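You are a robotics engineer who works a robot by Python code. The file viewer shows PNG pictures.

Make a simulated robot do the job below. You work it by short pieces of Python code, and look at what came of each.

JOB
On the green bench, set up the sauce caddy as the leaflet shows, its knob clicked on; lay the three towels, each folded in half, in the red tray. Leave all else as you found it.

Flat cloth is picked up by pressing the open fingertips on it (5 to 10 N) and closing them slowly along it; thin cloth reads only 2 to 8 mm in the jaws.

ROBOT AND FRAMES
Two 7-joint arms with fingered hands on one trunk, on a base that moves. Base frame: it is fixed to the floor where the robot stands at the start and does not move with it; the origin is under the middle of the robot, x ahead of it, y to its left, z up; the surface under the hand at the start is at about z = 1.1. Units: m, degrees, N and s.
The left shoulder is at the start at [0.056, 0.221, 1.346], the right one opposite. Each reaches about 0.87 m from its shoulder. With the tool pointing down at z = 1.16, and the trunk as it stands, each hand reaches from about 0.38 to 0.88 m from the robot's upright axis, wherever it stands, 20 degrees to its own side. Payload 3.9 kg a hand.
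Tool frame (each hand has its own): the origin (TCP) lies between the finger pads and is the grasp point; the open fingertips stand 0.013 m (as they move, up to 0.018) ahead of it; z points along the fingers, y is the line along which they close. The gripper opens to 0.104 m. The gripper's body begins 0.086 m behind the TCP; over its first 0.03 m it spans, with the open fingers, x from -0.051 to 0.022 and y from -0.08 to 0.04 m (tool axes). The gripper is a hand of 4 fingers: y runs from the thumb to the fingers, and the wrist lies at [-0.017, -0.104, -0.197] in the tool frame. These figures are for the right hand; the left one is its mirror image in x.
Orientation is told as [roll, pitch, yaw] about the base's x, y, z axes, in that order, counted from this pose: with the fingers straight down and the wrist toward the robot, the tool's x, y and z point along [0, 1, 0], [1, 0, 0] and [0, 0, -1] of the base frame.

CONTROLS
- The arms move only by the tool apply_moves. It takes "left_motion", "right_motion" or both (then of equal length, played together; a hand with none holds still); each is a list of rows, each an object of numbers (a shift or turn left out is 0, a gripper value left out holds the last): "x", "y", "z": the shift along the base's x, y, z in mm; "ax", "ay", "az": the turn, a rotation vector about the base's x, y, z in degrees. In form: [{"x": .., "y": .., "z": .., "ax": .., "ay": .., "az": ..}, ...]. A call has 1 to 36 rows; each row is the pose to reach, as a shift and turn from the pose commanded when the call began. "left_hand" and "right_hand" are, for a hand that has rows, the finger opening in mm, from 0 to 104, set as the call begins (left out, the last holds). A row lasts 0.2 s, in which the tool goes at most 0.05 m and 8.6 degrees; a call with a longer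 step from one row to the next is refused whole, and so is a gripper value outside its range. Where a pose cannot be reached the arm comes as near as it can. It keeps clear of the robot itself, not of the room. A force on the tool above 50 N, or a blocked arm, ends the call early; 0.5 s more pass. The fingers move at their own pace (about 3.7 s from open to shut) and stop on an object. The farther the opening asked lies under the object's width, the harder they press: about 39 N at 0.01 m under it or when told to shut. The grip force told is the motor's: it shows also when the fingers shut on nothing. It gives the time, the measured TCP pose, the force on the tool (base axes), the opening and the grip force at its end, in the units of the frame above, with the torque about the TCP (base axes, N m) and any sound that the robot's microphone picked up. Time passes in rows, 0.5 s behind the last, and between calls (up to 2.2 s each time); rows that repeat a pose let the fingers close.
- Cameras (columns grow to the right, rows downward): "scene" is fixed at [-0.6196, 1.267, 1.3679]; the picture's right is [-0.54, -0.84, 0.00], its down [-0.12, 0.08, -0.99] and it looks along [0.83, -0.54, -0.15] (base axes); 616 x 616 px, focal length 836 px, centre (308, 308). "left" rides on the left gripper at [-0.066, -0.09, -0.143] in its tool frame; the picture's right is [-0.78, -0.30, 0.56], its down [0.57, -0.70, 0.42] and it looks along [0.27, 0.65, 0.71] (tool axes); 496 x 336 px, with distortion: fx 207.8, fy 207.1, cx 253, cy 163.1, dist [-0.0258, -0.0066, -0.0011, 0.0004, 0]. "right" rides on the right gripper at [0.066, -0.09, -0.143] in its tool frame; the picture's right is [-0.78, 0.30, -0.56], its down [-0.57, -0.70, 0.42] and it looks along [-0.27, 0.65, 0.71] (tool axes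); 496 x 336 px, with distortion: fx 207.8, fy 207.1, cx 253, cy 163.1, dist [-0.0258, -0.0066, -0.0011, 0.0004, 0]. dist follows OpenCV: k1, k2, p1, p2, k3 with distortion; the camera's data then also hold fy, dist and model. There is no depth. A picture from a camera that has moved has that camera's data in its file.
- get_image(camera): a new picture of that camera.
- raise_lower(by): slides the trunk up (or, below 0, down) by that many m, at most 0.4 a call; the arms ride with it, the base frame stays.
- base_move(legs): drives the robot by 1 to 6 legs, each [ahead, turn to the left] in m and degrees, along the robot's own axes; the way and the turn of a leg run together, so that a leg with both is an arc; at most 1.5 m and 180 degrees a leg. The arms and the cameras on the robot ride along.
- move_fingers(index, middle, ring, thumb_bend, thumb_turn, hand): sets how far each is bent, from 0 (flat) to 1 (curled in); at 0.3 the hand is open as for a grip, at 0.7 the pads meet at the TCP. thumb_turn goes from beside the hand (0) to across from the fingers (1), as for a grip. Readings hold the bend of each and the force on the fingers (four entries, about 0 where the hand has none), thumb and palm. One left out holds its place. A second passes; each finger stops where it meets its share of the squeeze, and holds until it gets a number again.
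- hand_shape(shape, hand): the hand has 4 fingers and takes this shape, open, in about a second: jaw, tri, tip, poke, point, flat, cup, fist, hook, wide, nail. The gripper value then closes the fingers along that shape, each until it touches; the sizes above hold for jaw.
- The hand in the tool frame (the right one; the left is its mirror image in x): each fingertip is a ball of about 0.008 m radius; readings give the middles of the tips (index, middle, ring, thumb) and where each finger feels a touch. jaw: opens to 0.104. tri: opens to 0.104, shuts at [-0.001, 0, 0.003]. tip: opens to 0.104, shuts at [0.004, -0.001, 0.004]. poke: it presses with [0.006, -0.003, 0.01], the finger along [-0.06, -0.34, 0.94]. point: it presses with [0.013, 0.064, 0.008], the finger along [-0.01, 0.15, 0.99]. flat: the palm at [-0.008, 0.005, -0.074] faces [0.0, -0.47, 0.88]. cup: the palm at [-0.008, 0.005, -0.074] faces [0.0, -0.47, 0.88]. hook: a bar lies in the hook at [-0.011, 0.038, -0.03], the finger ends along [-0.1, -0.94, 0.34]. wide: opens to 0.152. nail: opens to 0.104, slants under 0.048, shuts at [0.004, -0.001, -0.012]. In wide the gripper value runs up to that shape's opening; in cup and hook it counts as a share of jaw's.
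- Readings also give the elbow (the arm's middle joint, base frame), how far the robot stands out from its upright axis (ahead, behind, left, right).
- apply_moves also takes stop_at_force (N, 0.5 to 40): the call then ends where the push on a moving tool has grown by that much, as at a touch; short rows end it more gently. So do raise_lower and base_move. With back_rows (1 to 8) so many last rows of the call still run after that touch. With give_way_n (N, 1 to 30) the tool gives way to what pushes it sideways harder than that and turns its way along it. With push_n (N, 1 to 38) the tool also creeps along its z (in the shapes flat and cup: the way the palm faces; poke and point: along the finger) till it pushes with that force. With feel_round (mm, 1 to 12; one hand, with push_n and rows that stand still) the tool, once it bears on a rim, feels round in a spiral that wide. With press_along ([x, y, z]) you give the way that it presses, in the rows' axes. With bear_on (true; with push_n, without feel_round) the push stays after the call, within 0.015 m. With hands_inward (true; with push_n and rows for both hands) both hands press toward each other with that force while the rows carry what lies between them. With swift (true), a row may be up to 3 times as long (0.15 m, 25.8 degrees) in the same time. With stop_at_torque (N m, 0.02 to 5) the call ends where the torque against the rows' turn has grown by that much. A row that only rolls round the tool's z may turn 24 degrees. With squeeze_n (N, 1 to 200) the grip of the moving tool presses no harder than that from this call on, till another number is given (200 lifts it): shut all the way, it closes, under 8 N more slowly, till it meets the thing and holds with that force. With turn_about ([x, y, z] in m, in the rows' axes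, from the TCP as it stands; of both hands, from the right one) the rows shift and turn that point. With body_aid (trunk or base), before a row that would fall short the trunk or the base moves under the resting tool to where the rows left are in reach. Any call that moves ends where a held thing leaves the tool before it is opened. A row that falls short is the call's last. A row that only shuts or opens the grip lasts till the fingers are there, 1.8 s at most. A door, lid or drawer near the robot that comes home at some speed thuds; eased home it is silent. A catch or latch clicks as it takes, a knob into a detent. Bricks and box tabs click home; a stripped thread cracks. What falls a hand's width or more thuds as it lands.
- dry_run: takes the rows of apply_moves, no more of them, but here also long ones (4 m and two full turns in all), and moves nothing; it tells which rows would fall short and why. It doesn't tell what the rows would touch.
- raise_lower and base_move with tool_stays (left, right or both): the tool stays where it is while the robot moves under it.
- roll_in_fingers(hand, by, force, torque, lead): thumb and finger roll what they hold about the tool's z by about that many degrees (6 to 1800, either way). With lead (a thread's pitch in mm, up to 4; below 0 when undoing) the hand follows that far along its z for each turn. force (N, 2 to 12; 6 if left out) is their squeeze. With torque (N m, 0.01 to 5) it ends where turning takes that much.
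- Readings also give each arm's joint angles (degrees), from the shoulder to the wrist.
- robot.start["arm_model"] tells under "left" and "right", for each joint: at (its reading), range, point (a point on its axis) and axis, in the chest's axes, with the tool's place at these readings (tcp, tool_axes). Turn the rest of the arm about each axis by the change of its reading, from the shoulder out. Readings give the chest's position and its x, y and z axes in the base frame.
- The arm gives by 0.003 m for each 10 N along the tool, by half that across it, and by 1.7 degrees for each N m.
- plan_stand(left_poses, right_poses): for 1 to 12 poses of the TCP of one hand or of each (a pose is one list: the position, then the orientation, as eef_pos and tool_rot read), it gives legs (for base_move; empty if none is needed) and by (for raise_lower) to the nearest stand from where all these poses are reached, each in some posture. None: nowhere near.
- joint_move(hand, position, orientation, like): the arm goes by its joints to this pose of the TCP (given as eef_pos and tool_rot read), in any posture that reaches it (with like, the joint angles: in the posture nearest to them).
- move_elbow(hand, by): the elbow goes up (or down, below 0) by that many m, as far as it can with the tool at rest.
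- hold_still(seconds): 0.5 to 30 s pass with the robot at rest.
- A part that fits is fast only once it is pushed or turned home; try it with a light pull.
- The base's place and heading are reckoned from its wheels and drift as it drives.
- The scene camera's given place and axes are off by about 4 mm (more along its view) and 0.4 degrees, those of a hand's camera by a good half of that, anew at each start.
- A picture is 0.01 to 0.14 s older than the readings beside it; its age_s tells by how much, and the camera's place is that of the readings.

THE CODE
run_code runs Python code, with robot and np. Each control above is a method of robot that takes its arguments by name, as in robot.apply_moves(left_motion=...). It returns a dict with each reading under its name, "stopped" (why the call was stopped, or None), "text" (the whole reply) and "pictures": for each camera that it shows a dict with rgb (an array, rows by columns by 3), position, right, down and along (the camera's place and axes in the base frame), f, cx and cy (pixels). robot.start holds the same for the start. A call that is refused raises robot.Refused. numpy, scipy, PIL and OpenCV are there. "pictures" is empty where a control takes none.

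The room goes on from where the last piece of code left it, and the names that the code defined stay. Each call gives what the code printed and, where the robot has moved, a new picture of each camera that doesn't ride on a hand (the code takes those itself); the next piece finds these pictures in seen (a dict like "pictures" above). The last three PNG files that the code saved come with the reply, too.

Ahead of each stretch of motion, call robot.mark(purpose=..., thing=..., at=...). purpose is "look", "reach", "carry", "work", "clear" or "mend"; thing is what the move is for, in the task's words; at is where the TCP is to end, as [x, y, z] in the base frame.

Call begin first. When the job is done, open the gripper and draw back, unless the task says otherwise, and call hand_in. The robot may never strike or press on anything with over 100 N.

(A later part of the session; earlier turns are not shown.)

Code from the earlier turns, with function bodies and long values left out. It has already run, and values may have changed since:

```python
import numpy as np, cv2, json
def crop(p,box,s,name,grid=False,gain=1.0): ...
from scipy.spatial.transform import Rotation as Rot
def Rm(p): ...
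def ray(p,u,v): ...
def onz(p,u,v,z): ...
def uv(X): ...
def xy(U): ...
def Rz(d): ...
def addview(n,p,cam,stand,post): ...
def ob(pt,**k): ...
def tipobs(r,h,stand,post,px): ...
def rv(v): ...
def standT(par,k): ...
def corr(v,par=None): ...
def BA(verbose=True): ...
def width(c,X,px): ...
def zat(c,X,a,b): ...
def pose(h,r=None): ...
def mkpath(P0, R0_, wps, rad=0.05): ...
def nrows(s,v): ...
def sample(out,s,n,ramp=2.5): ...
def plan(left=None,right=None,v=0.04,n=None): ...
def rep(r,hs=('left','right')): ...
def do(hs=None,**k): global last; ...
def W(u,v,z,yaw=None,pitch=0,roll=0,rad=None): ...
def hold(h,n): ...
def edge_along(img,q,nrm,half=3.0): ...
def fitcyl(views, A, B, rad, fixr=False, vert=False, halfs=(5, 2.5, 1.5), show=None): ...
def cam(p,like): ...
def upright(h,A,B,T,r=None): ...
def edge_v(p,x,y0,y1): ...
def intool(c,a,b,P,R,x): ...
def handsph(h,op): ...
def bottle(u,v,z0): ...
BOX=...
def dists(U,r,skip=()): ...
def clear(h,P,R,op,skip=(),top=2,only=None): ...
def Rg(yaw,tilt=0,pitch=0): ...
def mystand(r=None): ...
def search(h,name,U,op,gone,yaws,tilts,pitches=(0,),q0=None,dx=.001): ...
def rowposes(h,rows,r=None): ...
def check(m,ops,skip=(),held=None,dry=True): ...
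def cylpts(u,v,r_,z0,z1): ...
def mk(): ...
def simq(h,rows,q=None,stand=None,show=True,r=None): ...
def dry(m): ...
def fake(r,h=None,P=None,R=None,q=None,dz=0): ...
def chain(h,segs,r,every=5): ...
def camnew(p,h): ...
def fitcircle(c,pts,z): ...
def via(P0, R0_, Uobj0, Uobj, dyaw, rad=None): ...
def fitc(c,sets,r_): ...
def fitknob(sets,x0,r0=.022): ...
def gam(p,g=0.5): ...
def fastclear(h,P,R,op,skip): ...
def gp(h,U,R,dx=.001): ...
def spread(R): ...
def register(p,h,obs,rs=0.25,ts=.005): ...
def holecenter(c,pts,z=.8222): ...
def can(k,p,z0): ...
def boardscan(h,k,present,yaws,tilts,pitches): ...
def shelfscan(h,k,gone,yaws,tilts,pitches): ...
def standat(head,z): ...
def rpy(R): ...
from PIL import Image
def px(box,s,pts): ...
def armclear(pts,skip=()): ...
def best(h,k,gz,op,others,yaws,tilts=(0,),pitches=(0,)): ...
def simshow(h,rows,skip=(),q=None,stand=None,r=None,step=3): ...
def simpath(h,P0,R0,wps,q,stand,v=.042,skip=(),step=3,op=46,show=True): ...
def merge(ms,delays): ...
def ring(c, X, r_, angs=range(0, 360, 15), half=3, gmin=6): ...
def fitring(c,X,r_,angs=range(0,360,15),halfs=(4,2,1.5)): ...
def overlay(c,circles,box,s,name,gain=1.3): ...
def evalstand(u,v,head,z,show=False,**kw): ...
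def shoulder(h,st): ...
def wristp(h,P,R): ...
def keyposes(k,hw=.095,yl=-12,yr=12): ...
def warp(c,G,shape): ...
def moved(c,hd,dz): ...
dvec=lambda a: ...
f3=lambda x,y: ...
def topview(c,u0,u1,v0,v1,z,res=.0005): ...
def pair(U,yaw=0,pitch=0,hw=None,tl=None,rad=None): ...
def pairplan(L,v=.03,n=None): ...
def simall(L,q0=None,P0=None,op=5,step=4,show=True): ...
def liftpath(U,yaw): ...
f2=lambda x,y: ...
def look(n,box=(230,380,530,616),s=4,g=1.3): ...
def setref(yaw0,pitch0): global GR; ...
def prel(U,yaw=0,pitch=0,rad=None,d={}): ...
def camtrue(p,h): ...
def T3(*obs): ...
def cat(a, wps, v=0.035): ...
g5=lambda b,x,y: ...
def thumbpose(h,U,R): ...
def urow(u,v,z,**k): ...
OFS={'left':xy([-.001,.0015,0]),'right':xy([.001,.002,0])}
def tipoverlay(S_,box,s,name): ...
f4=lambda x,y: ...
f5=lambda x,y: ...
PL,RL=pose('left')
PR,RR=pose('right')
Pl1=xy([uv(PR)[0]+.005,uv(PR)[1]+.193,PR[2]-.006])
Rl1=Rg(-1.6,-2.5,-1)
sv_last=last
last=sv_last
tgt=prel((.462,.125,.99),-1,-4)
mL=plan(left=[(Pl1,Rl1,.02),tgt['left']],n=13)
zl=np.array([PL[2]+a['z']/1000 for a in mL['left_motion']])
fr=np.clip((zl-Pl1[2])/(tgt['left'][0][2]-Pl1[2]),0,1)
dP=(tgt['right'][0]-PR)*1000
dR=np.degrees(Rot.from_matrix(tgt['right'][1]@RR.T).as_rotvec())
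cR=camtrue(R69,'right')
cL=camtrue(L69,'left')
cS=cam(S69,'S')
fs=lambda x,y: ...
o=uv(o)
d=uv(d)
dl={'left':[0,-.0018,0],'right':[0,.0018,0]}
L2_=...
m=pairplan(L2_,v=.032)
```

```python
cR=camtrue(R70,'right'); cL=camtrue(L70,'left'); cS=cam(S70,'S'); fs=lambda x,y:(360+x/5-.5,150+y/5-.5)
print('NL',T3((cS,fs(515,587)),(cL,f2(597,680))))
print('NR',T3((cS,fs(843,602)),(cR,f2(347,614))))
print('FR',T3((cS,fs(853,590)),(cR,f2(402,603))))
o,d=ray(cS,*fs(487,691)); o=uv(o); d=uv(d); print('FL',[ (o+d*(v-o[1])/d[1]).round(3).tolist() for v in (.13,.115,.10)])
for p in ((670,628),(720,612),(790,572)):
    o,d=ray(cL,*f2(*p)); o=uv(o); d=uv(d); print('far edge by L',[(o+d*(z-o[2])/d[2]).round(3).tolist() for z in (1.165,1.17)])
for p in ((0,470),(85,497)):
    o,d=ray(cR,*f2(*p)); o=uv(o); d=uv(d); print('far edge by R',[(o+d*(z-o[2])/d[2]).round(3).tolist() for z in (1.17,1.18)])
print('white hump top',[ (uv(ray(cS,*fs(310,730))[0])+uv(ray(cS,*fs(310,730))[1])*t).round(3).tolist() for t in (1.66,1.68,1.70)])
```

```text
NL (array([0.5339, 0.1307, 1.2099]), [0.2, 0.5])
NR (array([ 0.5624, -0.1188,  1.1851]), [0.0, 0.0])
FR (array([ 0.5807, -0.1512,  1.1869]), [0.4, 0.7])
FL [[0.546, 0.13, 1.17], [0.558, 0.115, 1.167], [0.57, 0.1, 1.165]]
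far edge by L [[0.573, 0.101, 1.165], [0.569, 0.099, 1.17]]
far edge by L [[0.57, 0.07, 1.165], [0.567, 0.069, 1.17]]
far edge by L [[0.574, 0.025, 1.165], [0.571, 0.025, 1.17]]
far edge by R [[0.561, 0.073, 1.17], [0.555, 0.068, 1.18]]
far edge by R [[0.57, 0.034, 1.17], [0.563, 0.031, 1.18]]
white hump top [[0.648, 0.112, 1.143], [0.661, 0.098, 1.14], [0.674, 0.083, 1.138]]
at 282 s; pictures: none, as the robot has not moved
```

```python
print('white hump apex',T3((camtrue(R63,'right'),f2(293,177)),(camtrue(L63,'left'),f2(553,300))))
setref(0,-33); c_=uv(GR['c']); print(c_)
def stroke(keys,V,n,pitch=-33):
    # keys: (z centre, u left, u right, dz left); the same timing for both hands
    K_=np.array(keys,float); s=np.r_[0,np.cumsum(np.linalg.norm(np.diff(np.c_[K_[:,0],K_[:,1:3].mean(1)],axis=0),axis=1)*np.array([k[4] for k in keys[1:]]))]
    t=np.arange(n)+.5; w=np.minimum(1,np.minimum(t,n-t)/2); c=np.cumsum(w); c=c/c[-1]*s[-1]; out={'left_motion':[],'right_motion':[]}
    for ci in c:
        z,ul,ur,dzl=[np.interp(ci,s,K_[:,j]) for j in range(4)]; v=c_[1]+(V-c_[1])*min(1,ci/s[1])
        yaw=np.degrees(np.arctan2(ur-ul,.19)); a=prel(((ul+ur)/2,v,z),yaw,pitch,d={'left':[0,0,dzl],'right':[0,0,0]})
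        for h in ('left','right'):
            P0,R0=pose(h); P,R=a[h]; out[h+'_motion'].append(dict(zip(['x','y','z','ax','ay','az'],[round(float(x),2) for x in np.r_[(P-P0)*1000,np.degrees(Rot.from_matrix(R@R0.T).as_rotvec())]])))
    return out
keys=[(c_[2],c_[0],c_[0],0,1),(1.305,.548,.539,0,.7),(1.292,.549,.539,0,1),(1.277,.571,.549,0,1.3),(1.262,.578,.562,0,1.3),(1.248,.580,.576,0,1.3),(1.19,.638,.642,.004,.85),(1.139,.692,.712,.016,.85)]
m=stroke(keys,-.017,22); check(m,{'left':20,'right':20})
print([ (uv(a[0]+OFS['left']).round(3).tolist(),uv(b[0]+OFS['right']).round(3).tolist()) for a,b in zip(rowposes('left',m['left_motion']),rowposes('right',m['right_motion']))][::3])
simshow('left',m['left_motion'],step=7); simshow('right',m['right_motion'],step=7)
```

```text
white hump apex (array([0.657, 0.095, 1.139]), [1.4, 1.3])
ref [ 0.5583 -0.0125  1.3513] span [ 0.0004  0.1883 -0.0086]
[ 0.5583 -0.0125  1.3513]
left 22 rows; clearance [(20, 24.5, 'trayL', 'ring'), (21, 23.3, 'trayL', 'ring')]
right 22 rows; clearance [(19, 19.0, 'trayR', 'ring'), (20, 13.7, 'trayR', 'ring'), (21, 11.5, 'trayB', 'ring')]
hand-hand min 0.017
every row is in reach
[([0.557, 0.081, 1.343], [0.556, -0.107, 1.351]), ([0.549, 0.077, 1.296], [0.539, -0.111, 1.304]), ([0.572, 0.077, 1.271], [0.55, -0.111, 1.28]), ([0.58, 0.077, 1.246], [0.574, -0.111, 1.254]), ([0.609, 0.077, 1.217], [0.609, -0.111, 1.223]), ([0.641, 0.077, 1.188], [0.645, -0.111, 1.192]), ([0.672, 0.077, 1.166], [0.685, -0.111, 1.163]), ([0.692, 0.077, 1.151], [0.712, -0.111, 1.143])]
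    (0, [104, 46, -69, 106, 44, -88, 86], np.float64(0.0), [0.31, 0.44, 1.35], (280, 'shelf'), [0.558, 0.08, 1.343])
    (7, [95, 48, -74, 109, 34, -79, 89], np.float64(0.0), [0.31, 0.46, 1.31], (219, 'trayF'), [0.577, 0.075, 1.263])
    (14, [91, 40, -78, 98, 26, -78, 93], np.float64(0.0), [0.33, 0.43, 1.27], (139, 'trayF'), [0.631, 0.076, 1.197])
    (21, [89, 31, -83, 80, 24, -72, 96], np.float64(0.0), [0.34, 0.39, 1.25], (75, 'trayF'), [0.693, 0.075, 1.151])
    (21, [89, 31, -83, 80, 24, -72, 96], np.float64(0.0), [0.34, 0.39, 1.25], (75, 'trayF'), [0.693, 0.075, 1.151])
   worst arm ((75, 'trayF'), 21) max err 0.0
    (0, [57, 59, -15, 115, 44, -81, 41], np.float64(0.0), [0.19, -0.28, 1.19], (235, 'aprons'), [0.555, -0.109, 1.351])
    (7, [46, 59, -18, 122, 32, -78, 50], np.float64(0.0), [0.16, -0.3, 1.15], (230, 'trayF'), [0.557, -0.113, 1.271])
    (14, [44, 52, -23, 107, 29, -61, 42], np.float64(0.0), [0.17, -0.27, 1.12], (140, 'trayF'), [0.632, -0.113, 1.202])
    (21, [49, 44, -29, 87, 32, -46, 31], np.float64(0.0), [0.21, -0.24, 1.12], (56, 'trayF'), [0.711, -0.113, 1.143])
    (21, [49, 44, -29, 87, 32, -46, 31], np.float64(0.0), [0.21, -0.24, 1.12], (56, 'trayF'), [0.711, -0.113, 1.143])
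   worst arm ((56, 'trayF'), 21) max err 0.0
at 284 s; pictures: scene
```

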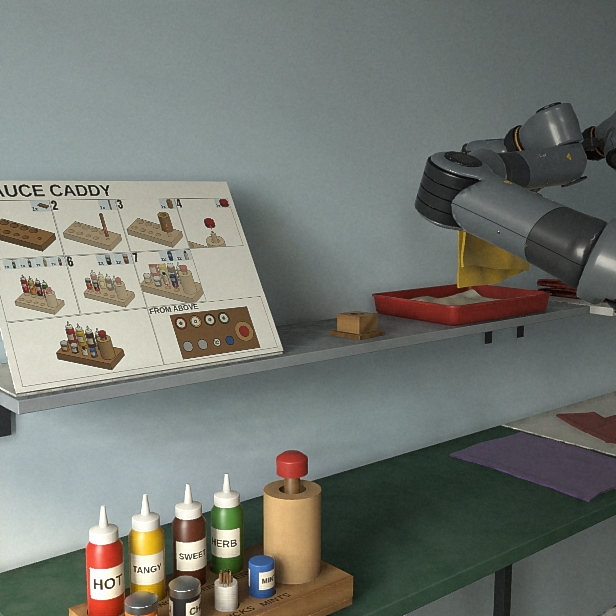

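```python
robot.mark(purpose='carry',thing='yellow towel',at=rowposes('right',m['right_motion'])[-1][0].tolist())
do(**m)
look(71,box=(360,190,580,340),s=5)
```

```text
t 289.3 stopped: None
left joints allow a turn about the tool's z of: [70.0, -50.0]
right joints allow a turn about the tool's z of: [30.0, -80.0]
left uv [0.6935 0.0741 1.1508] rot [-3.0, -32.7, 13.3] F [0.0, -1.9, -0.2] T [0.03, -0.02, 0.07] gap 0.0 grip 14.8 ff [0.1, 0.0, 0.0, 0.0, 0.0, 0.0]
   q [89.9, 31.6, -84.1, 80.1, 24.2, -71.2, 96.6] elbow [0.34 0.39 1.26] tips [[-0.0071, 0.0051, 0.0046], [0.0105, 0.0065, 0.004], [0.0294, 0.0007, 0.0001], [0.001, -0.0123, 0.0034]]
right uv [ 0.7103 -0.1135  1.1437] rot [1.2, -33.1, 13.8] F [-0.6, 1.5, 0.1] T [0.0, 0.02, 0.0] gap 0.0 grip 38.7 ff [0.0, 0.0, 0.1, 0.1, 0.1, 0.0]
   q [49.4, 45.1, -29.4, 86.7, 32.8, -45.1, 31.1] elbow [ 0.21 -0.24  1.12] tips [[0.007, 0.0008, 0.0027], [-0.0101, 0.0057, 0.001], [-0.029, 0.0012, 0.0], [-0.0027, -0.0094, 0.0013]]
chest [-0.0841, 0.1552, 1.2212]
at 289 s; pictures: scene, a.png, b.png, c.png
```

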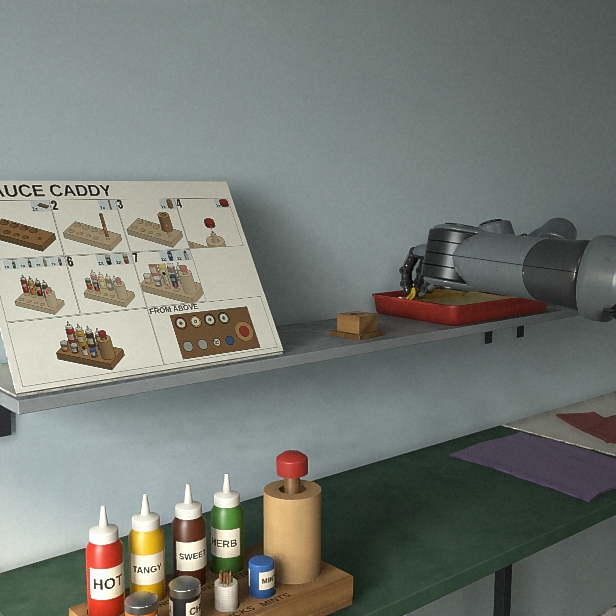

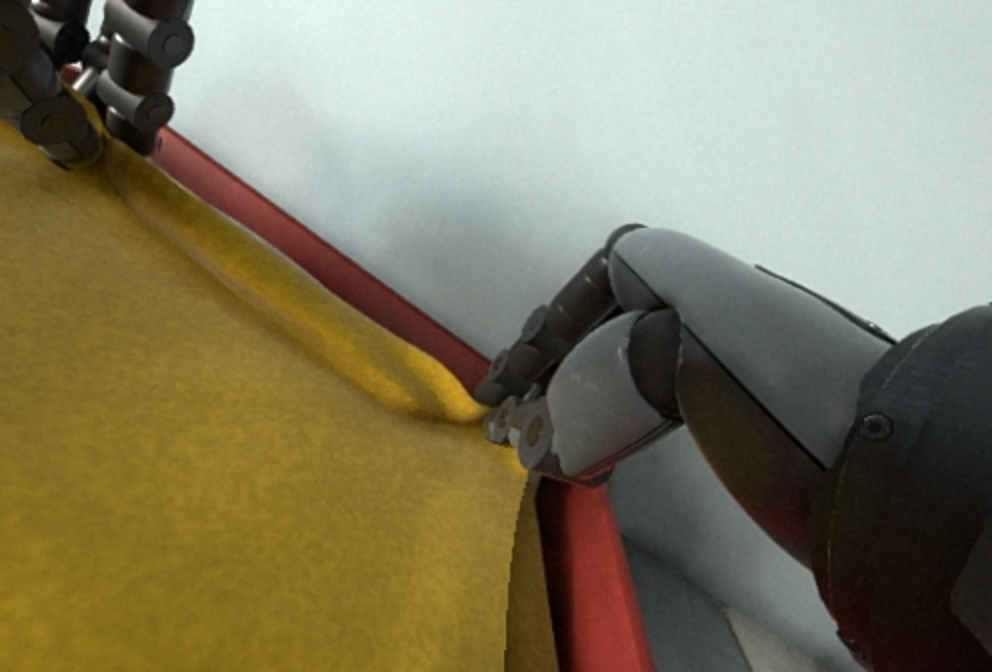

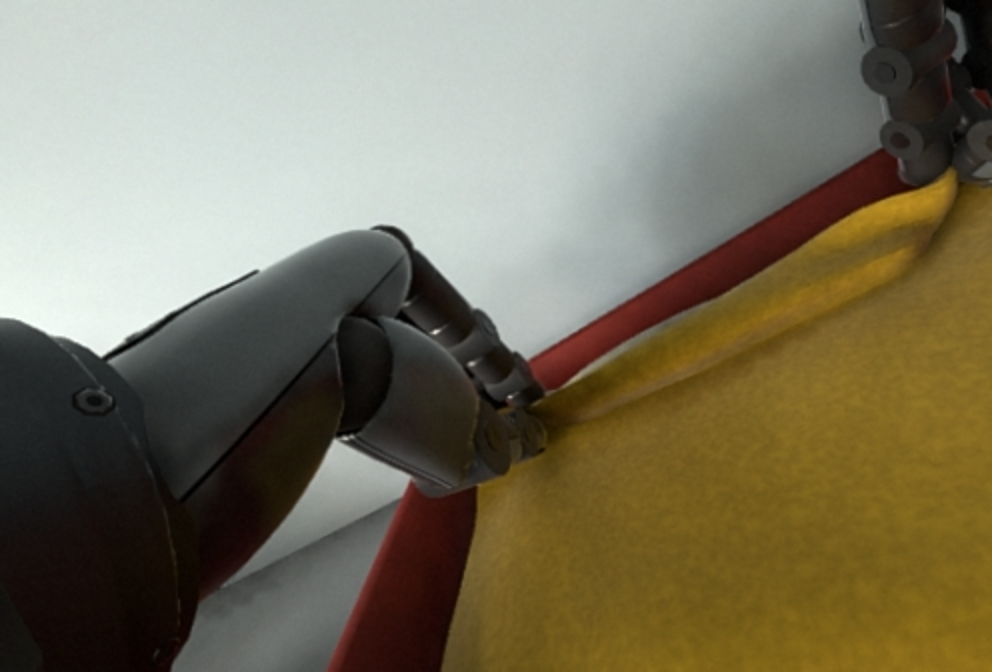

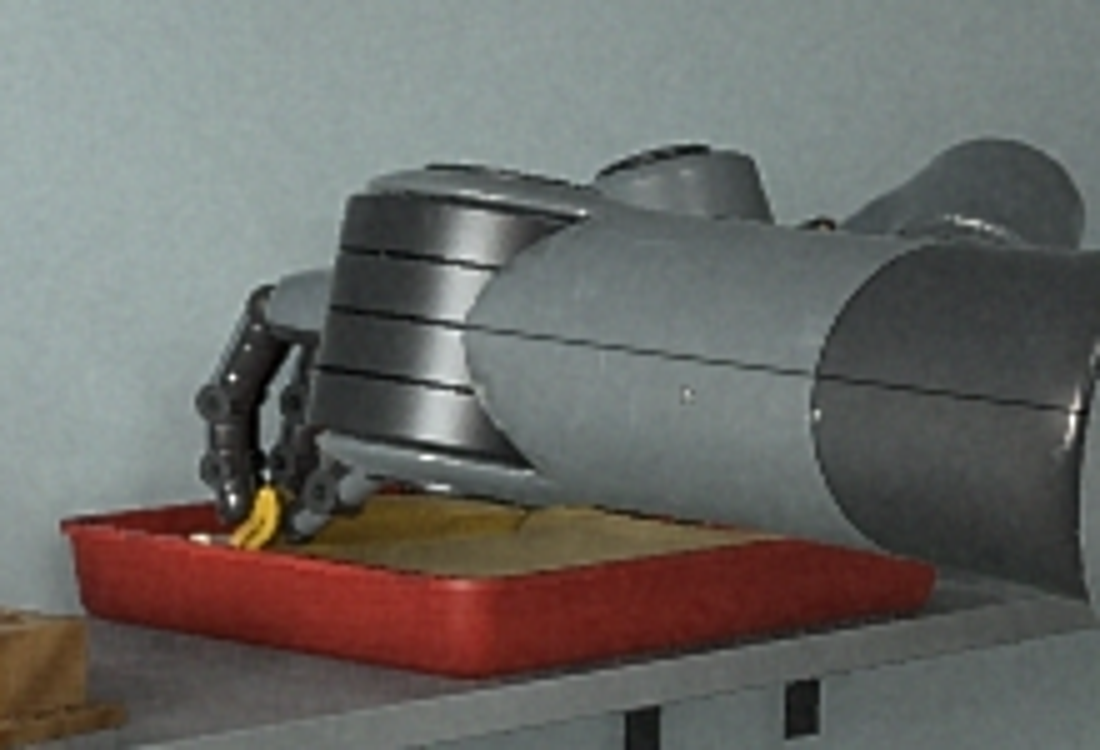

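```python
a={'left_motion':[urow(.003,0,.001),urow(.008,0,.002),urow(.014,0,.005),urow(.019,0,.011),urow(.021,0,.02)],'right_motion':[urow(0,0,.002),urow(0,0,.005),urow(0,0,.009),urow(0,0,.014),urow(0,0,.02)]}
vw=pair((.54,-.015,1.222),0,-14)
up={h:(rowposes(h,a[h+'_motion'])[-1][0]+xy([-.01,0,.04]),pose(h)[1],.02) for h in ('left','right')}
m=cat(a,[up,vw],v=.032); check(m,{'left':24,'right':24})
robot.mark(purpose='clear',thing='yellow towel',at=vw['right'][0].tolist())
do(**m,left_hand=24,right_hand=24)
look(72,box=(360,190,580,340),s=5)
cR=camtrue(R72,'right'); cL=camtrue(L72,'left')
Image.fromarray(np.hstack([topview(c,.51,.78,-.19,.16,1.112,.0005) for c in (cL,cR)])).save('c.png')
```

```text
left 14 rows; clearance [(2, 20.3, 'wall', 'middle'), (3, 15.3, 'wall', 'middle'), (4, 13.3, 'wall', 'middle'), (5, 14.8, 'wall', 'middle'), (6, 19.3, 'wall', 'middle')]
right 14 rows; clearance [(0, 13.0, 'trayB', 'ring'), (1, 14.3, 'wall', 'ring'), (2, 14.3, 'wall', 'ring'), (3, 14.3, 'wall', 'ring'), (4, 14.3, 'wall', 'ring'), (5, 15.8, 'wall', 'ring'), (6, 20.2, 'wall', 'ring')]
hand-hand min 0.019
every row is in reach
t 292.4 stopped: None
left joints allow a turn about the tool's z of: [160.0, -50.0]
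right joints allow a turn about the tool's z of: [40.0, -190.0]
left uv [0.5416 0.0824 1.2221] rot [-1.4, -14.2, 7.3] F [0.0, -0.8, -0.3] T [0.08, -0.02, 0.08] gap 0.0252 grip 0.0 ff [0.1, 0.1, 0.0, 0.0, 0.0, 0.0]
   q [96.0, 44.1, -69.2, 107.5, 53.5, -90.3, 87.6] elbow [0.32 0.44 1.31] tips [[-0.009, 0.0211, 0.004], [0.0112, 0.02, 0.0038], [0.0304, 0.0204, 0.0015], [0.0006, -0.0212, 0.0024]]
right uv [ 0.5392 -0.1146  1.2216] rot [1.8, -13.9, 7.1] F [0.2, 0.4, -0.1] T [-0.05, 0.01, -0.03] gap 0.026 grip 0.1 ff [0.1, 0.1, 0.0, 0.0, 0.1, 0.0]
   q [49.1, 61.9, -18.4, 116.8, 53.4, -85.4, 43.1] elbow [ 0.16 -0.3   1.17] tips [[0.0085, 0.0196, 0.0049], [-0.011, 0.0204, 0.0044], [-0.0313, 0.0199, -0.0003], [0.0002, -0.0208, 0.0029]]
chest [-0.0836, 0.1553, 1.2205]
at 292 s; pictures: scene, a.png, b.png, c.png
```

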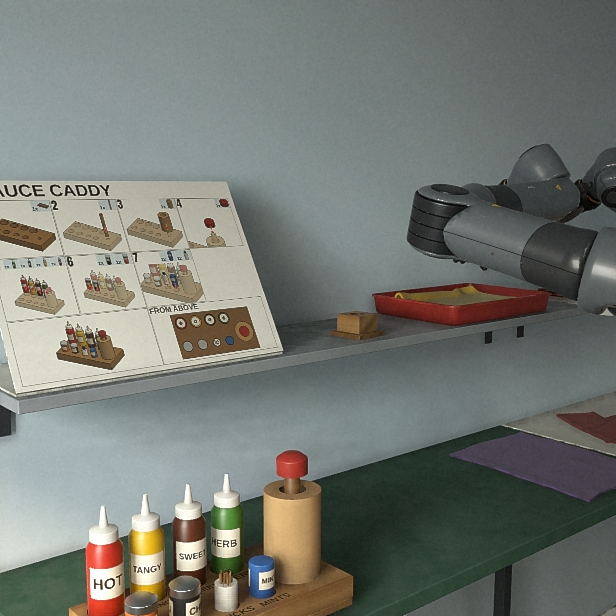

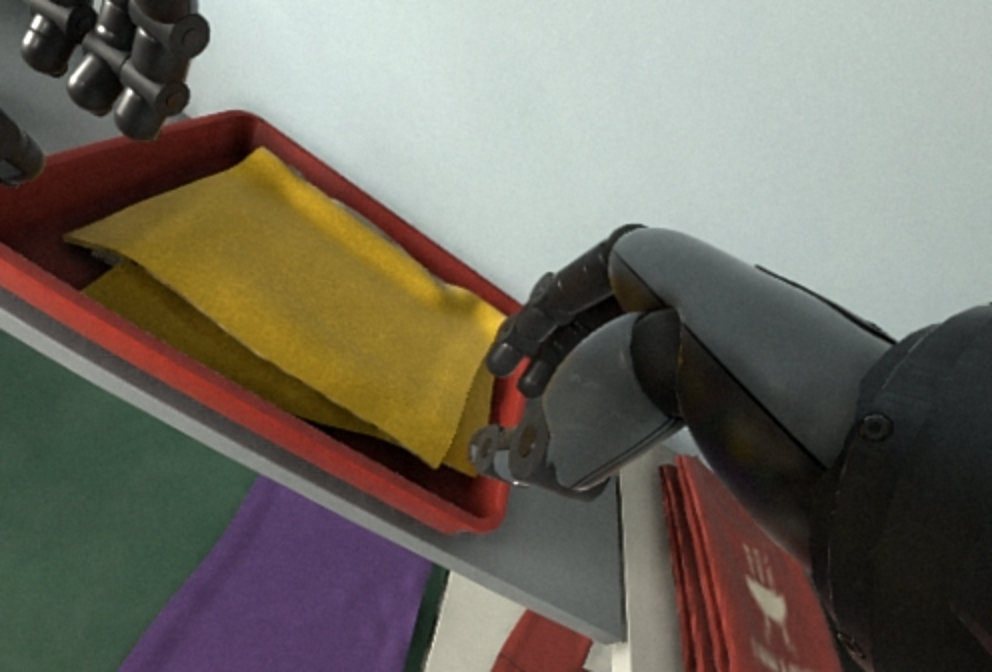

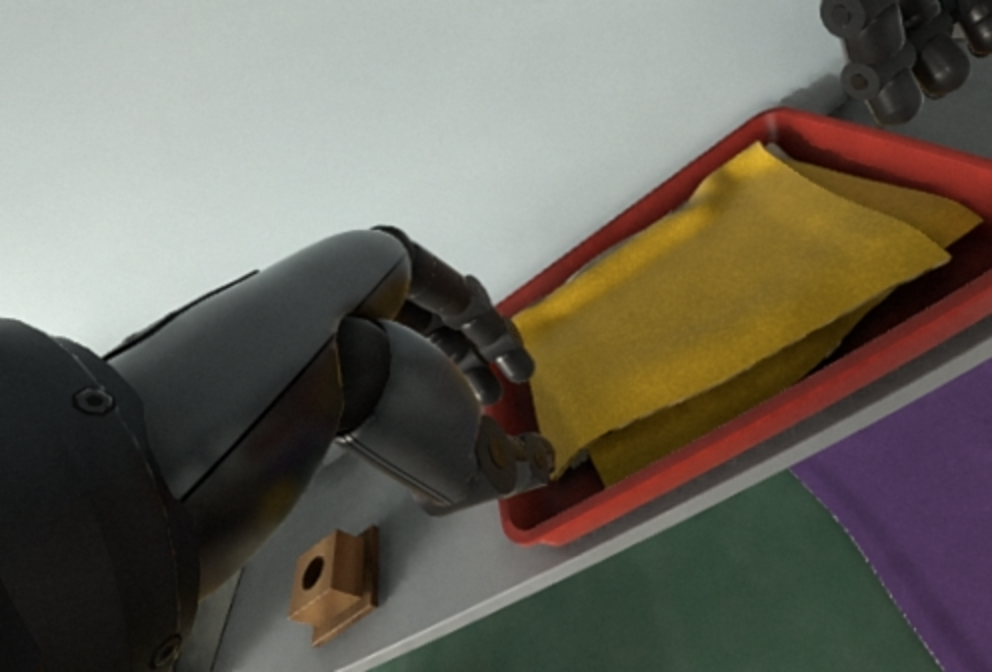

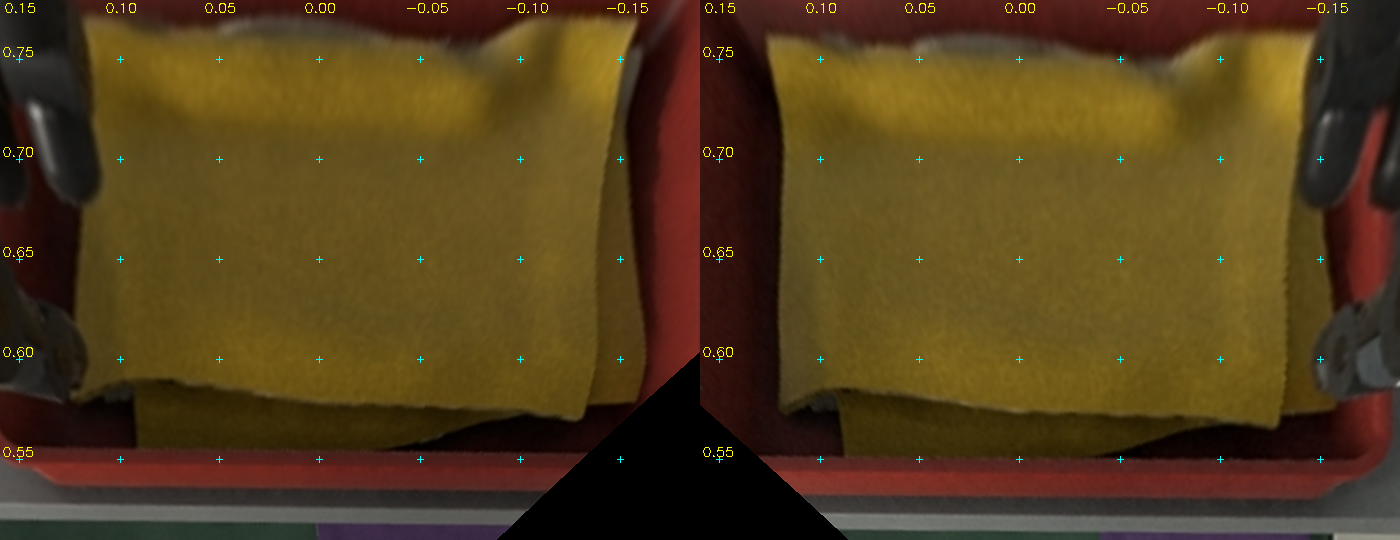

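```python
print(pose('left'),pose('right'))
```

```text
(array([0.5265, 0.1515, 1.2221]), array([[-0.1211,  0.9616,  0.2464],
       [ 0.9924,  0.1232,  0.0069],
       [-0.0237,  0.2453, -0.9692]])) (array([ 0.5495, -0.0442,  1.2216]), array([[-0.131 ,  0.9633,  0.2344],
       [ 0.9909,  0.12  ,  0.0608],
       [ 0.0305,  0.2402, -0.9702]]))
at 292 s; pictures: none, as the robot has not moved
```

```python
look(73)
a=topview(camtrue(L73,'left'),.50,.78,-.19,.16,1.12,.0005); b=topview(camtrue(R73,'right'),.50,.78,-.19,.16,1.12,.0005)
Image.fromarray(np.vstack([a,b])).save('c.png')
```

```text
at 292 s; pictures: a.png, b.png, c.png
```

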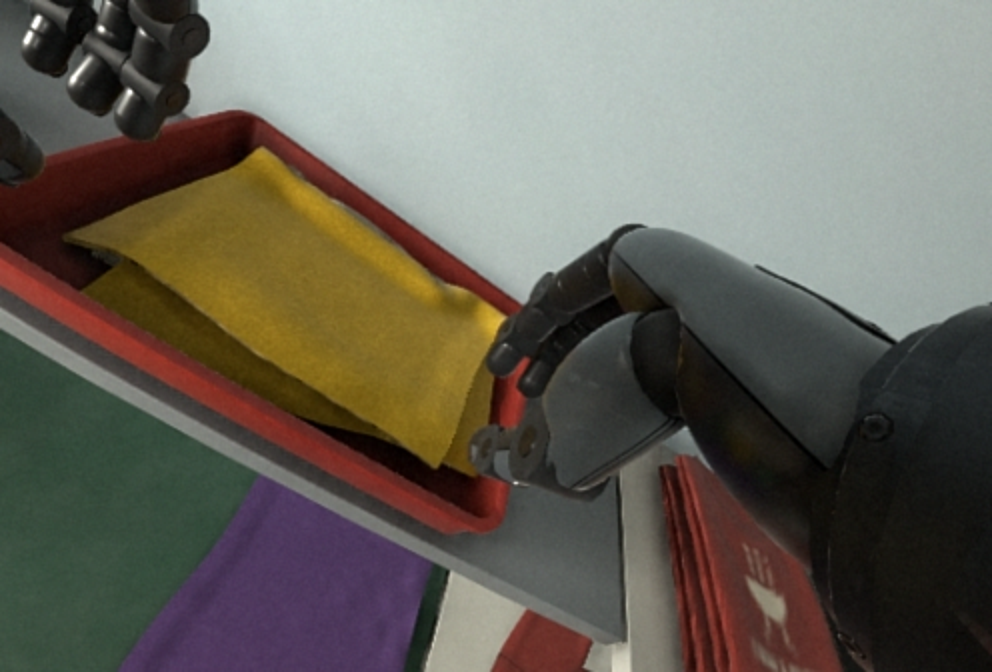

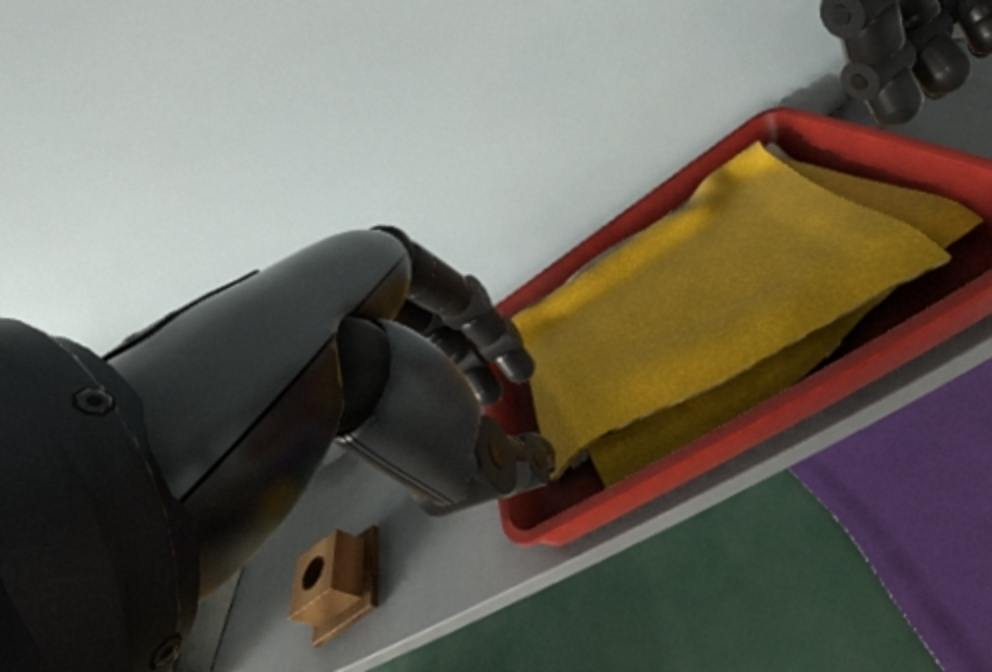

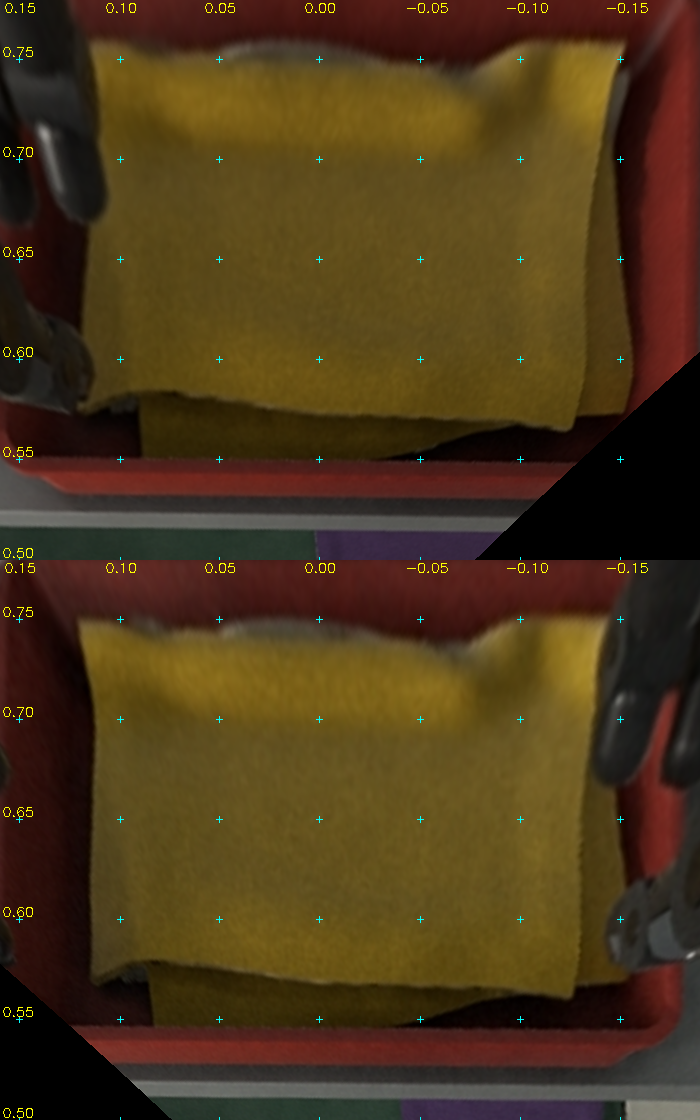

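```python
cR,cL=camtrue(R73,'right'),camtrue(L73,'left')
print('topL',T3((cR,f2(65,238)),(cL,f2(556,478))))
print('topR',T3((cR,f2(436,468)),(cL,f2(950,258))))
for z in (1.105,1.11,1.115,1.12):
    print(z,'botR',uv(onz(cL,*f2(983,220),z)).round(3),'botLedge',uv(onz(cL,*f2(590,452),z)).round(3),uv(onz(cL,*f2(606,487),z)).round(3),uv(onz(cR,*f2(125,262),z)).round(3),uv(onz(cR,*f2(82,290),z)).round(3))
crop(R73,(10,80,130,180),8,'a.png',gain=2.2,grid=10); crop(L73,(250,180,370,280),8,'b.png',gain=2.2,grid=10); crop(R73,(170,150,290,270),8,'c.png',gain=2,grid=10)
```

```text
topL (array([0.5793, 0.1217, 1.1092]), [2.1, 1.7])
topR (array([ 0.5667, -0.1269,  1.1157]), [1.4, 1.8])
1.105 botR [ 0.585 -0.163  1.105] botLedge [0.589 0.094 1.105] [0.561 0.093 1.105] [0.587 0.094 1.105] [0.558 0.092 1.105]
1.11 botR [ 0.581 -0.159  1.11 ] botLedge [0.586 0.093 1.11 ] [0.558 0.092 1.11 ] [0.584 0.092 1.11 ] [0.555 0.089 1.11 ]
1.115 botR [ 0.578 -0.155  1.115] botLedge [0.582 0.091 1.115] [0.555 0.09  1.115] [0.58  0.089 1.115] [0.551 0.086 1.115]
1.12 botR [ 0.574 -0.152  1.12 ] botLedge [0.578 0.09  1.12 ] [0.552 0.089 1.12 ] [0.576 0.086 1.12 ] [0.548 0.083 1.12 ]
at 292 s; pictures: a.png, b.png, c.png
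```

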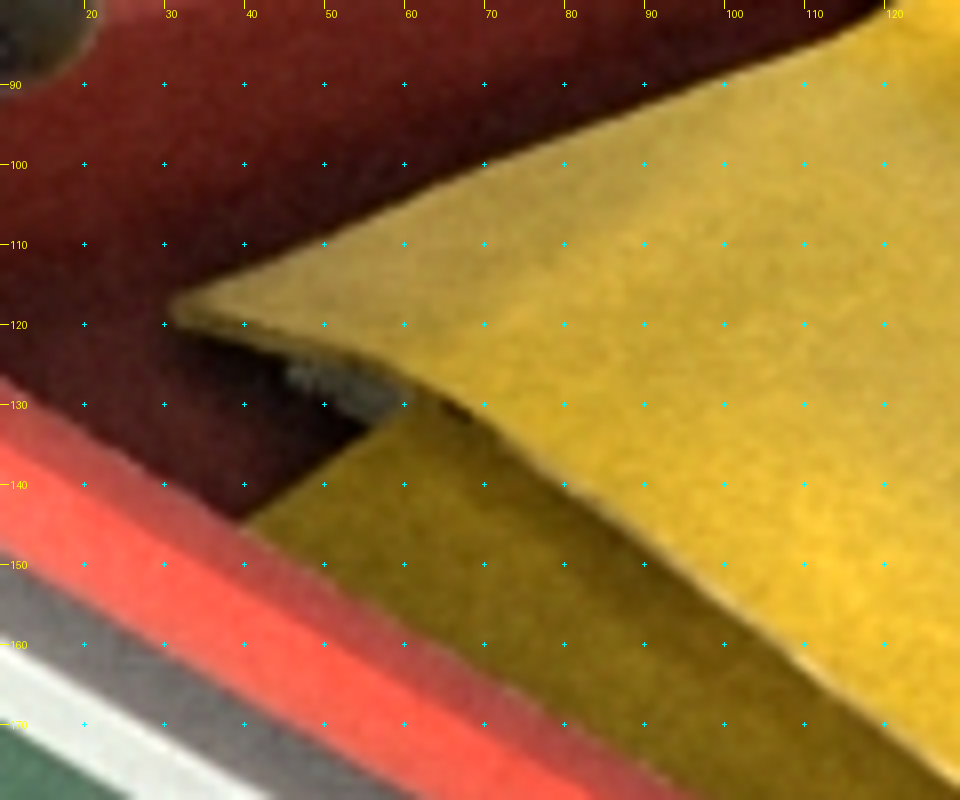

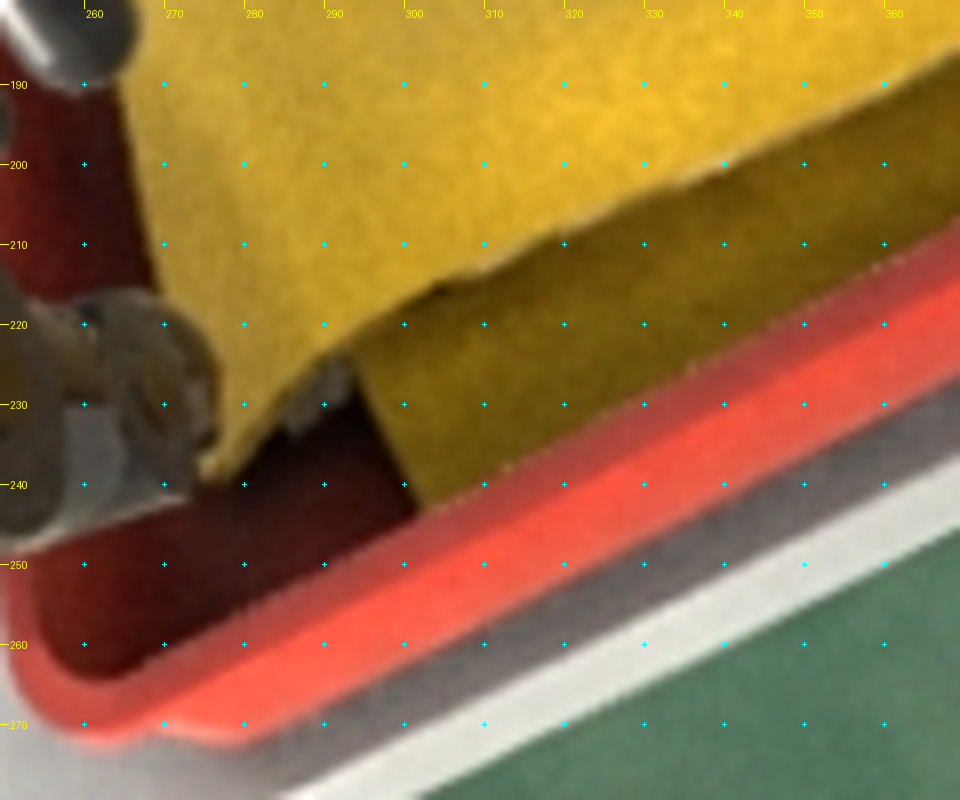

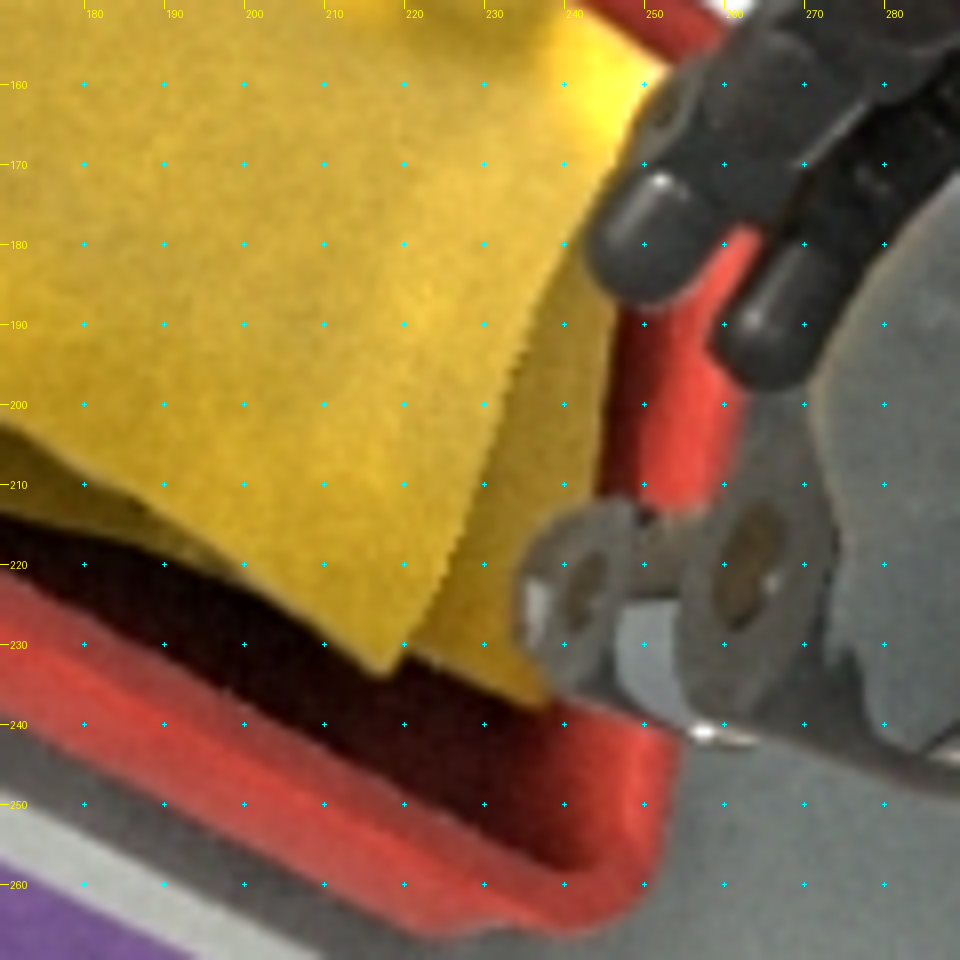

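```python
import re
ks=sorted(int(k[1:]) for k in globals() if re.fullmatch(r'R\d+',k) and isinstance(globals()[k],dict) and 'rgb' in globals()[k])
print(ks)
for k in ks[-16:]:
    print(k,uv(globals()['R%d'%k]['position']).round(3),uv(globals()['L%d'%k]['position']).round(3) if 'L%d'%k in globals() else None)
```

```text
[1, 3, 4, 5, 7, 35, 36, 37, 38, 39, 40, 41, 42, 43, 44, 45, 46, 47, 49, 50, 51, 52, 53, 54, 55, 56, 57, 58, 59, 60, 61, 62, 63, 64, 65, 66, 67, 68, 69, 70, 71, 72, 73]
58 [ 0.405 -0.063  1.42 ] [0.408 0.006 1.417]
59 [ 0.551 -0.057  1.203] [0.554 0.01  1.199]
60 [ 0.433 -0.06   1.34 ] [0.438 0.01  1.336]
61 [ 0.453 -0.08   1.237] [0.452 0.078 1.236]
62 [ 0.451 -0.108  1.226] [0.47  0.077 1.227]
63 [ 0.403 -0.018  1.326] [0.405 0.053 1.326]
64 [0.415 0.094 0.943] [0.419 0.165 0.943]
65 [0.416 0.095 0.937] [0.419 0.165 0.936]
66 [0.411 0.094 0.988] [0.413 0.165 0.987]
67 [0.411 0.094 0.988] [0.405 0.156 0.946]
68 [0.411 0.094 0.988] None
69 [0.362 0.091 1.132] [0.361 0.161 1.127]
70 [ 0.403 -0.046  1.428] [0.405 0.02  1.422]
71 [ 0.55  -0.068  1.215] [ 0.545 -0.001  1.225]
72 [ 0.418 -0.053  1.341] [0.418 0.019 1.34 ]
73 [ 0.418 -0.053  1.341] [0.418 0.019 1.34 ]
at 292 s; pictures: none, as the robot has not moved
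```

```python
ims=[]
for k in (60,61,62,63):
    a=topview(camtrue(globals()['L%d'%k],'left'),.52,.78,-.19,.16,1.11,.0007); b=topview(camtrue(globals()['R%d'%k],'right'),.52,.78,-.19,.16,1.11,.0007)
    ims.append(np.hstack([a,b]))
Image.fromarray(np.vstack(ims)).save('c.png')
```

```text
at 292 s; pictures: c.png
```

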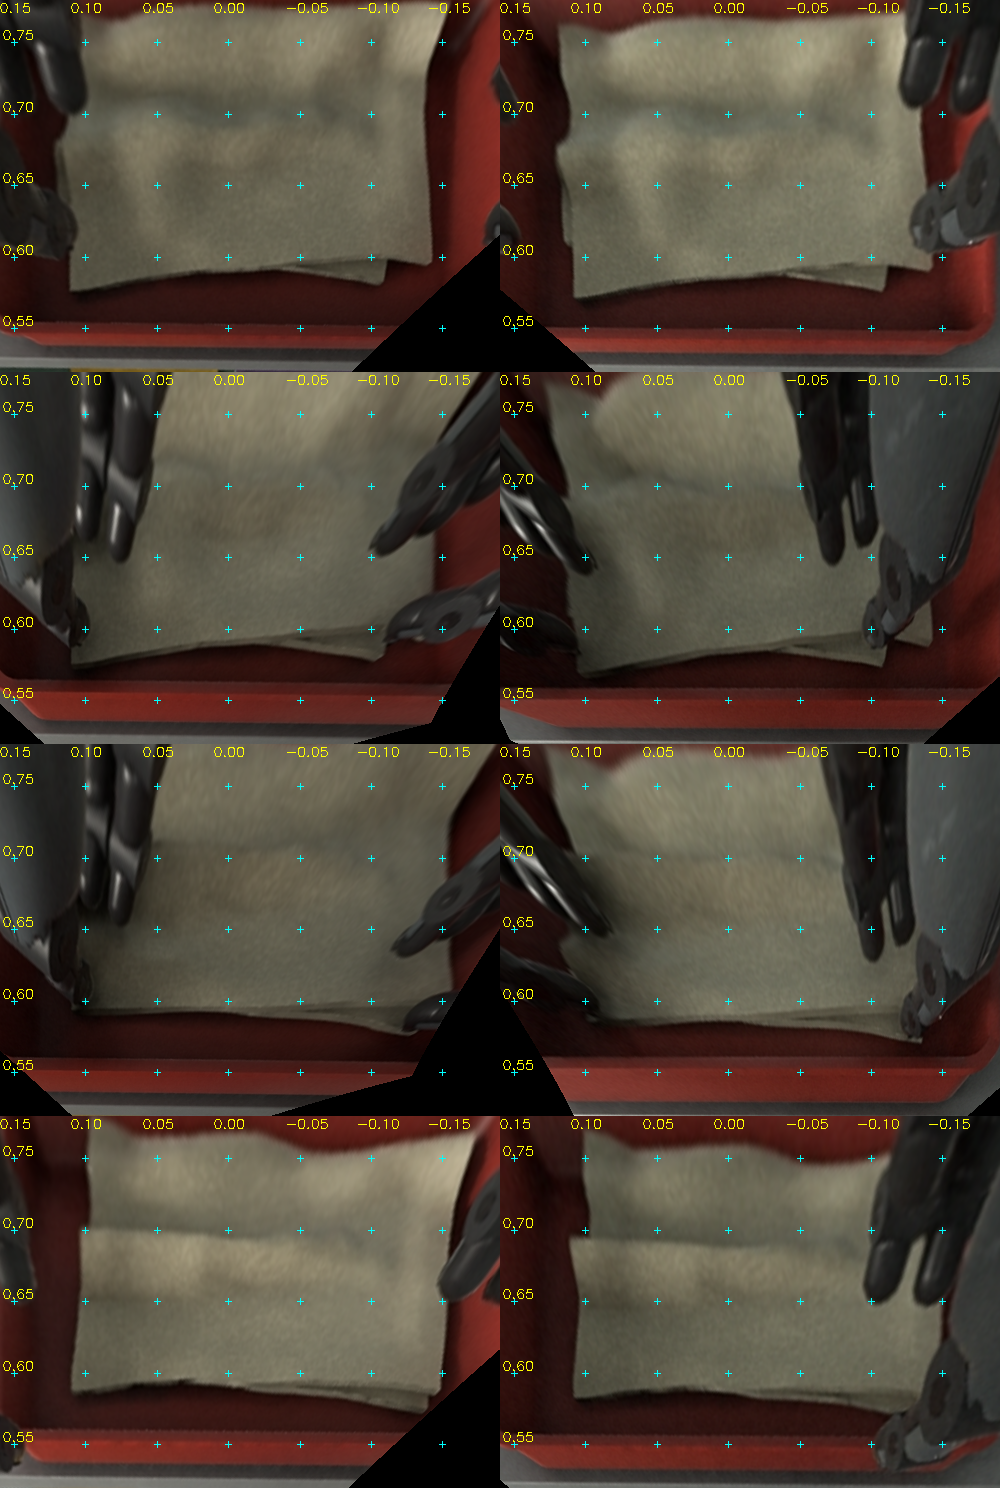

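```python
print({k:BOX[k] for k in ('trayF','trayL','trayR','trayB','trayfloor')})
res=[]
for op in (26,45,65):
  T=np.array([0,-(op/2000+.008),.002])
  for yaw in (-60,-45,-30,-15,0,15):
    for tilt in (-12,-6,0,6,12):
      for pitch in (-8,-12,-16,-20,-24):
        R=Rg(yaw,tilt,pitch); P=xy([.563,.074,1.107])+[0,0,.008]-R@T
        c=clear('left',P,R,op,('trayfloor','shelf'),top=1)[0]
        C,r,nm=handsph('left',op); U=(P+C@R.T)@Rz(7.4); f=[i for i,n in enumerate(nm) if n in('index','middle','ring')]
        zf=(U[f,2]-r[f]).min()
        if zf>1.122: res.append((c[0],op,yaw,tilt,pitch,round(zf,3),c[1:]))
res.sort(reverse=True)
for r_ in res[:25]: print(r_)
print([r_ for r_ in res if r_[2]>=-30 and r_[1]==45][:8])
print([r_ for r_ in res if r_[2]>=-30 and r_[1]==65][:8])
```

```text
{'trayF': ([0.523, -0.17, 1.1], [0.537, 0.145, 1.137]), 'trayL': ([0.54, 0.132, 1.1], [0.76, 0.145, 1.137]), 'trayR': ([0.525, -0.17, 1.1], [0.755, -0.157, 1.137]), 'trayB': ([0.746, -0.17, 1.1], [0.756, 0.145, 1.137]), 'trayfloor': ([0.53, -0.17, 1.1], [0.75, 0.14, 1.104])}
(9.5, 65, -60, -12, -20, np.float64(1.126), ('trayF', 'thumb'))
(8.6, 65, -60, -6, -16, np.float64(1.124), ('trayF', 'thumb'))
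(8.1, 65, -60, -12, -24, np.float64(1.131), ('trayF', 'thumb'))
(7.5, 65, -60, 0, -12, np.float64(1.122), ('trayF', 'thumb'))
(7.2, 65, -60, -6, -20, np.float64(1.13), ('trayF', 'thumb'))
(6.2, 65, -60, 0, -16, np.float64(1.128), ('trayF', 'thumb'))
(5.9, 65, -60, -6, -24, np.float64(1.135), ('trayF', 'thumb'))
(5.4, 45, -60, -12, -24, np.float64(1.123), ('trayF', 'thumb'))
(5.1, 65, -45, -6, -16, np.float64(1.124), ('trayF', 'thumb'))
(5.1, 65, -45, -12, -20, np.float64(1.126), ('trayF', 'thumb'))
(5.0, 65, -45, 0, -12, np.float64(1.122), ('trayF', 'thumb'))
(4.9, 65, -60, 0, -20, np.float64(1.133), ('trayF', 'thumb'))
(4.5, 45, -60, -6, -20, np.float64(1.123), ('trayF', 'thumb'))
(3.7, 65, -60, 6, -16, np.float64(1.127), ('trayF', 'thumb'))
(3.6, 65, -60, 0, -24, np.float64(1.139), ('trayF', 'thumb'))
(3.6, 45, -60, 0, -16, np.float64(1.122), ('trayF', 'thumb'))
(3.3, 65, -45, -6, -20, np.float64(1.13), ('trayF', 'thumb'))
(3.3, 65, -45, -12, -24, np.float64(1.131), ('trayF', 'thumb'))
(3.2, 65, -45, 0, -16, np.float64(1.128), ('trayF', 'thumb'))
(3.2, 45, -60, -6, -24, np.float64(1.127), ('trayF', 'thumb'))
(3.1, 65, -30, 0, -12, np.float64(1.122), ('trayF', 'thumb'))
(2.4, 65, -60, 6, -20, np.float64(1.132), ('trayF', 'thumb'))
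(2.3, 65, -30, -6, -16, np.float64(1.124), ('trayF', 'thumb'))
(2.3, 45, -60, 0, -20, np.float64(1.126), ('trayF', 'thumb'))
(1.9, 65, -15, 0, -12, np.float64(1.122), ('trayF', 'thumb'))
[(-3.0, 45, -30, 0, -16, np.float64(1.122), ('trayF', 'thumb')), (-4.0, 45, -30, -6, -20, np.float64(1.123), ('trayF', 'thumb')), (-4.6, 45, 15, 0, -16, np.float64(1.122), ('trayF', 'thumb')), (-4.6, 45, -15, 0, -16, np.float64(1.122), ('trayF', 'thumb')), (-5.0, 45, -30, -12, -24, np.float64(1.123), ('trayF', 'thumb')), (-5.1, 45, 0, 0, -16, np.float64(1.122), ('trayF', 'thumb')), (-5.2, 45, -30, 0, -20, np.float64(1.126), ('trayF', 'thumb')), (-6.1, 45, 15, 12, -20, np.float64(1.124), ('trayF', 'thumb'))]
[(3.1, 65, -30, 0, -12, np.float64(1.122), ('trayF', 'thumb')), (2.3, 65, -30, -6, -16, np.float64(1.124), ('trayF', 'thumb')), (1.9, 65, -15, 0, -12, np.float64(1.122), ('trayF', 'thumb')), (1.5, 65, 0, 0, -12, np.float64(1.122), ('trayF', 'thumb')), (1.4, 65, -30, -12, -20, np.float64(1.126), ('trayF', 'thumb')), (1.0, 65, -30, 0, -16, np.float64(1.128), ('trayF', 'thumb')), (0.7, 65, 15, 12, -16, np.float64(1.125), ('trayF', 'thumb')), (0.3, 65, 15, 6, -16, np.float64(1.127), ('trayF', 'thumb'))]
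at 292 s; pictures: none, as the robot has not moved
```

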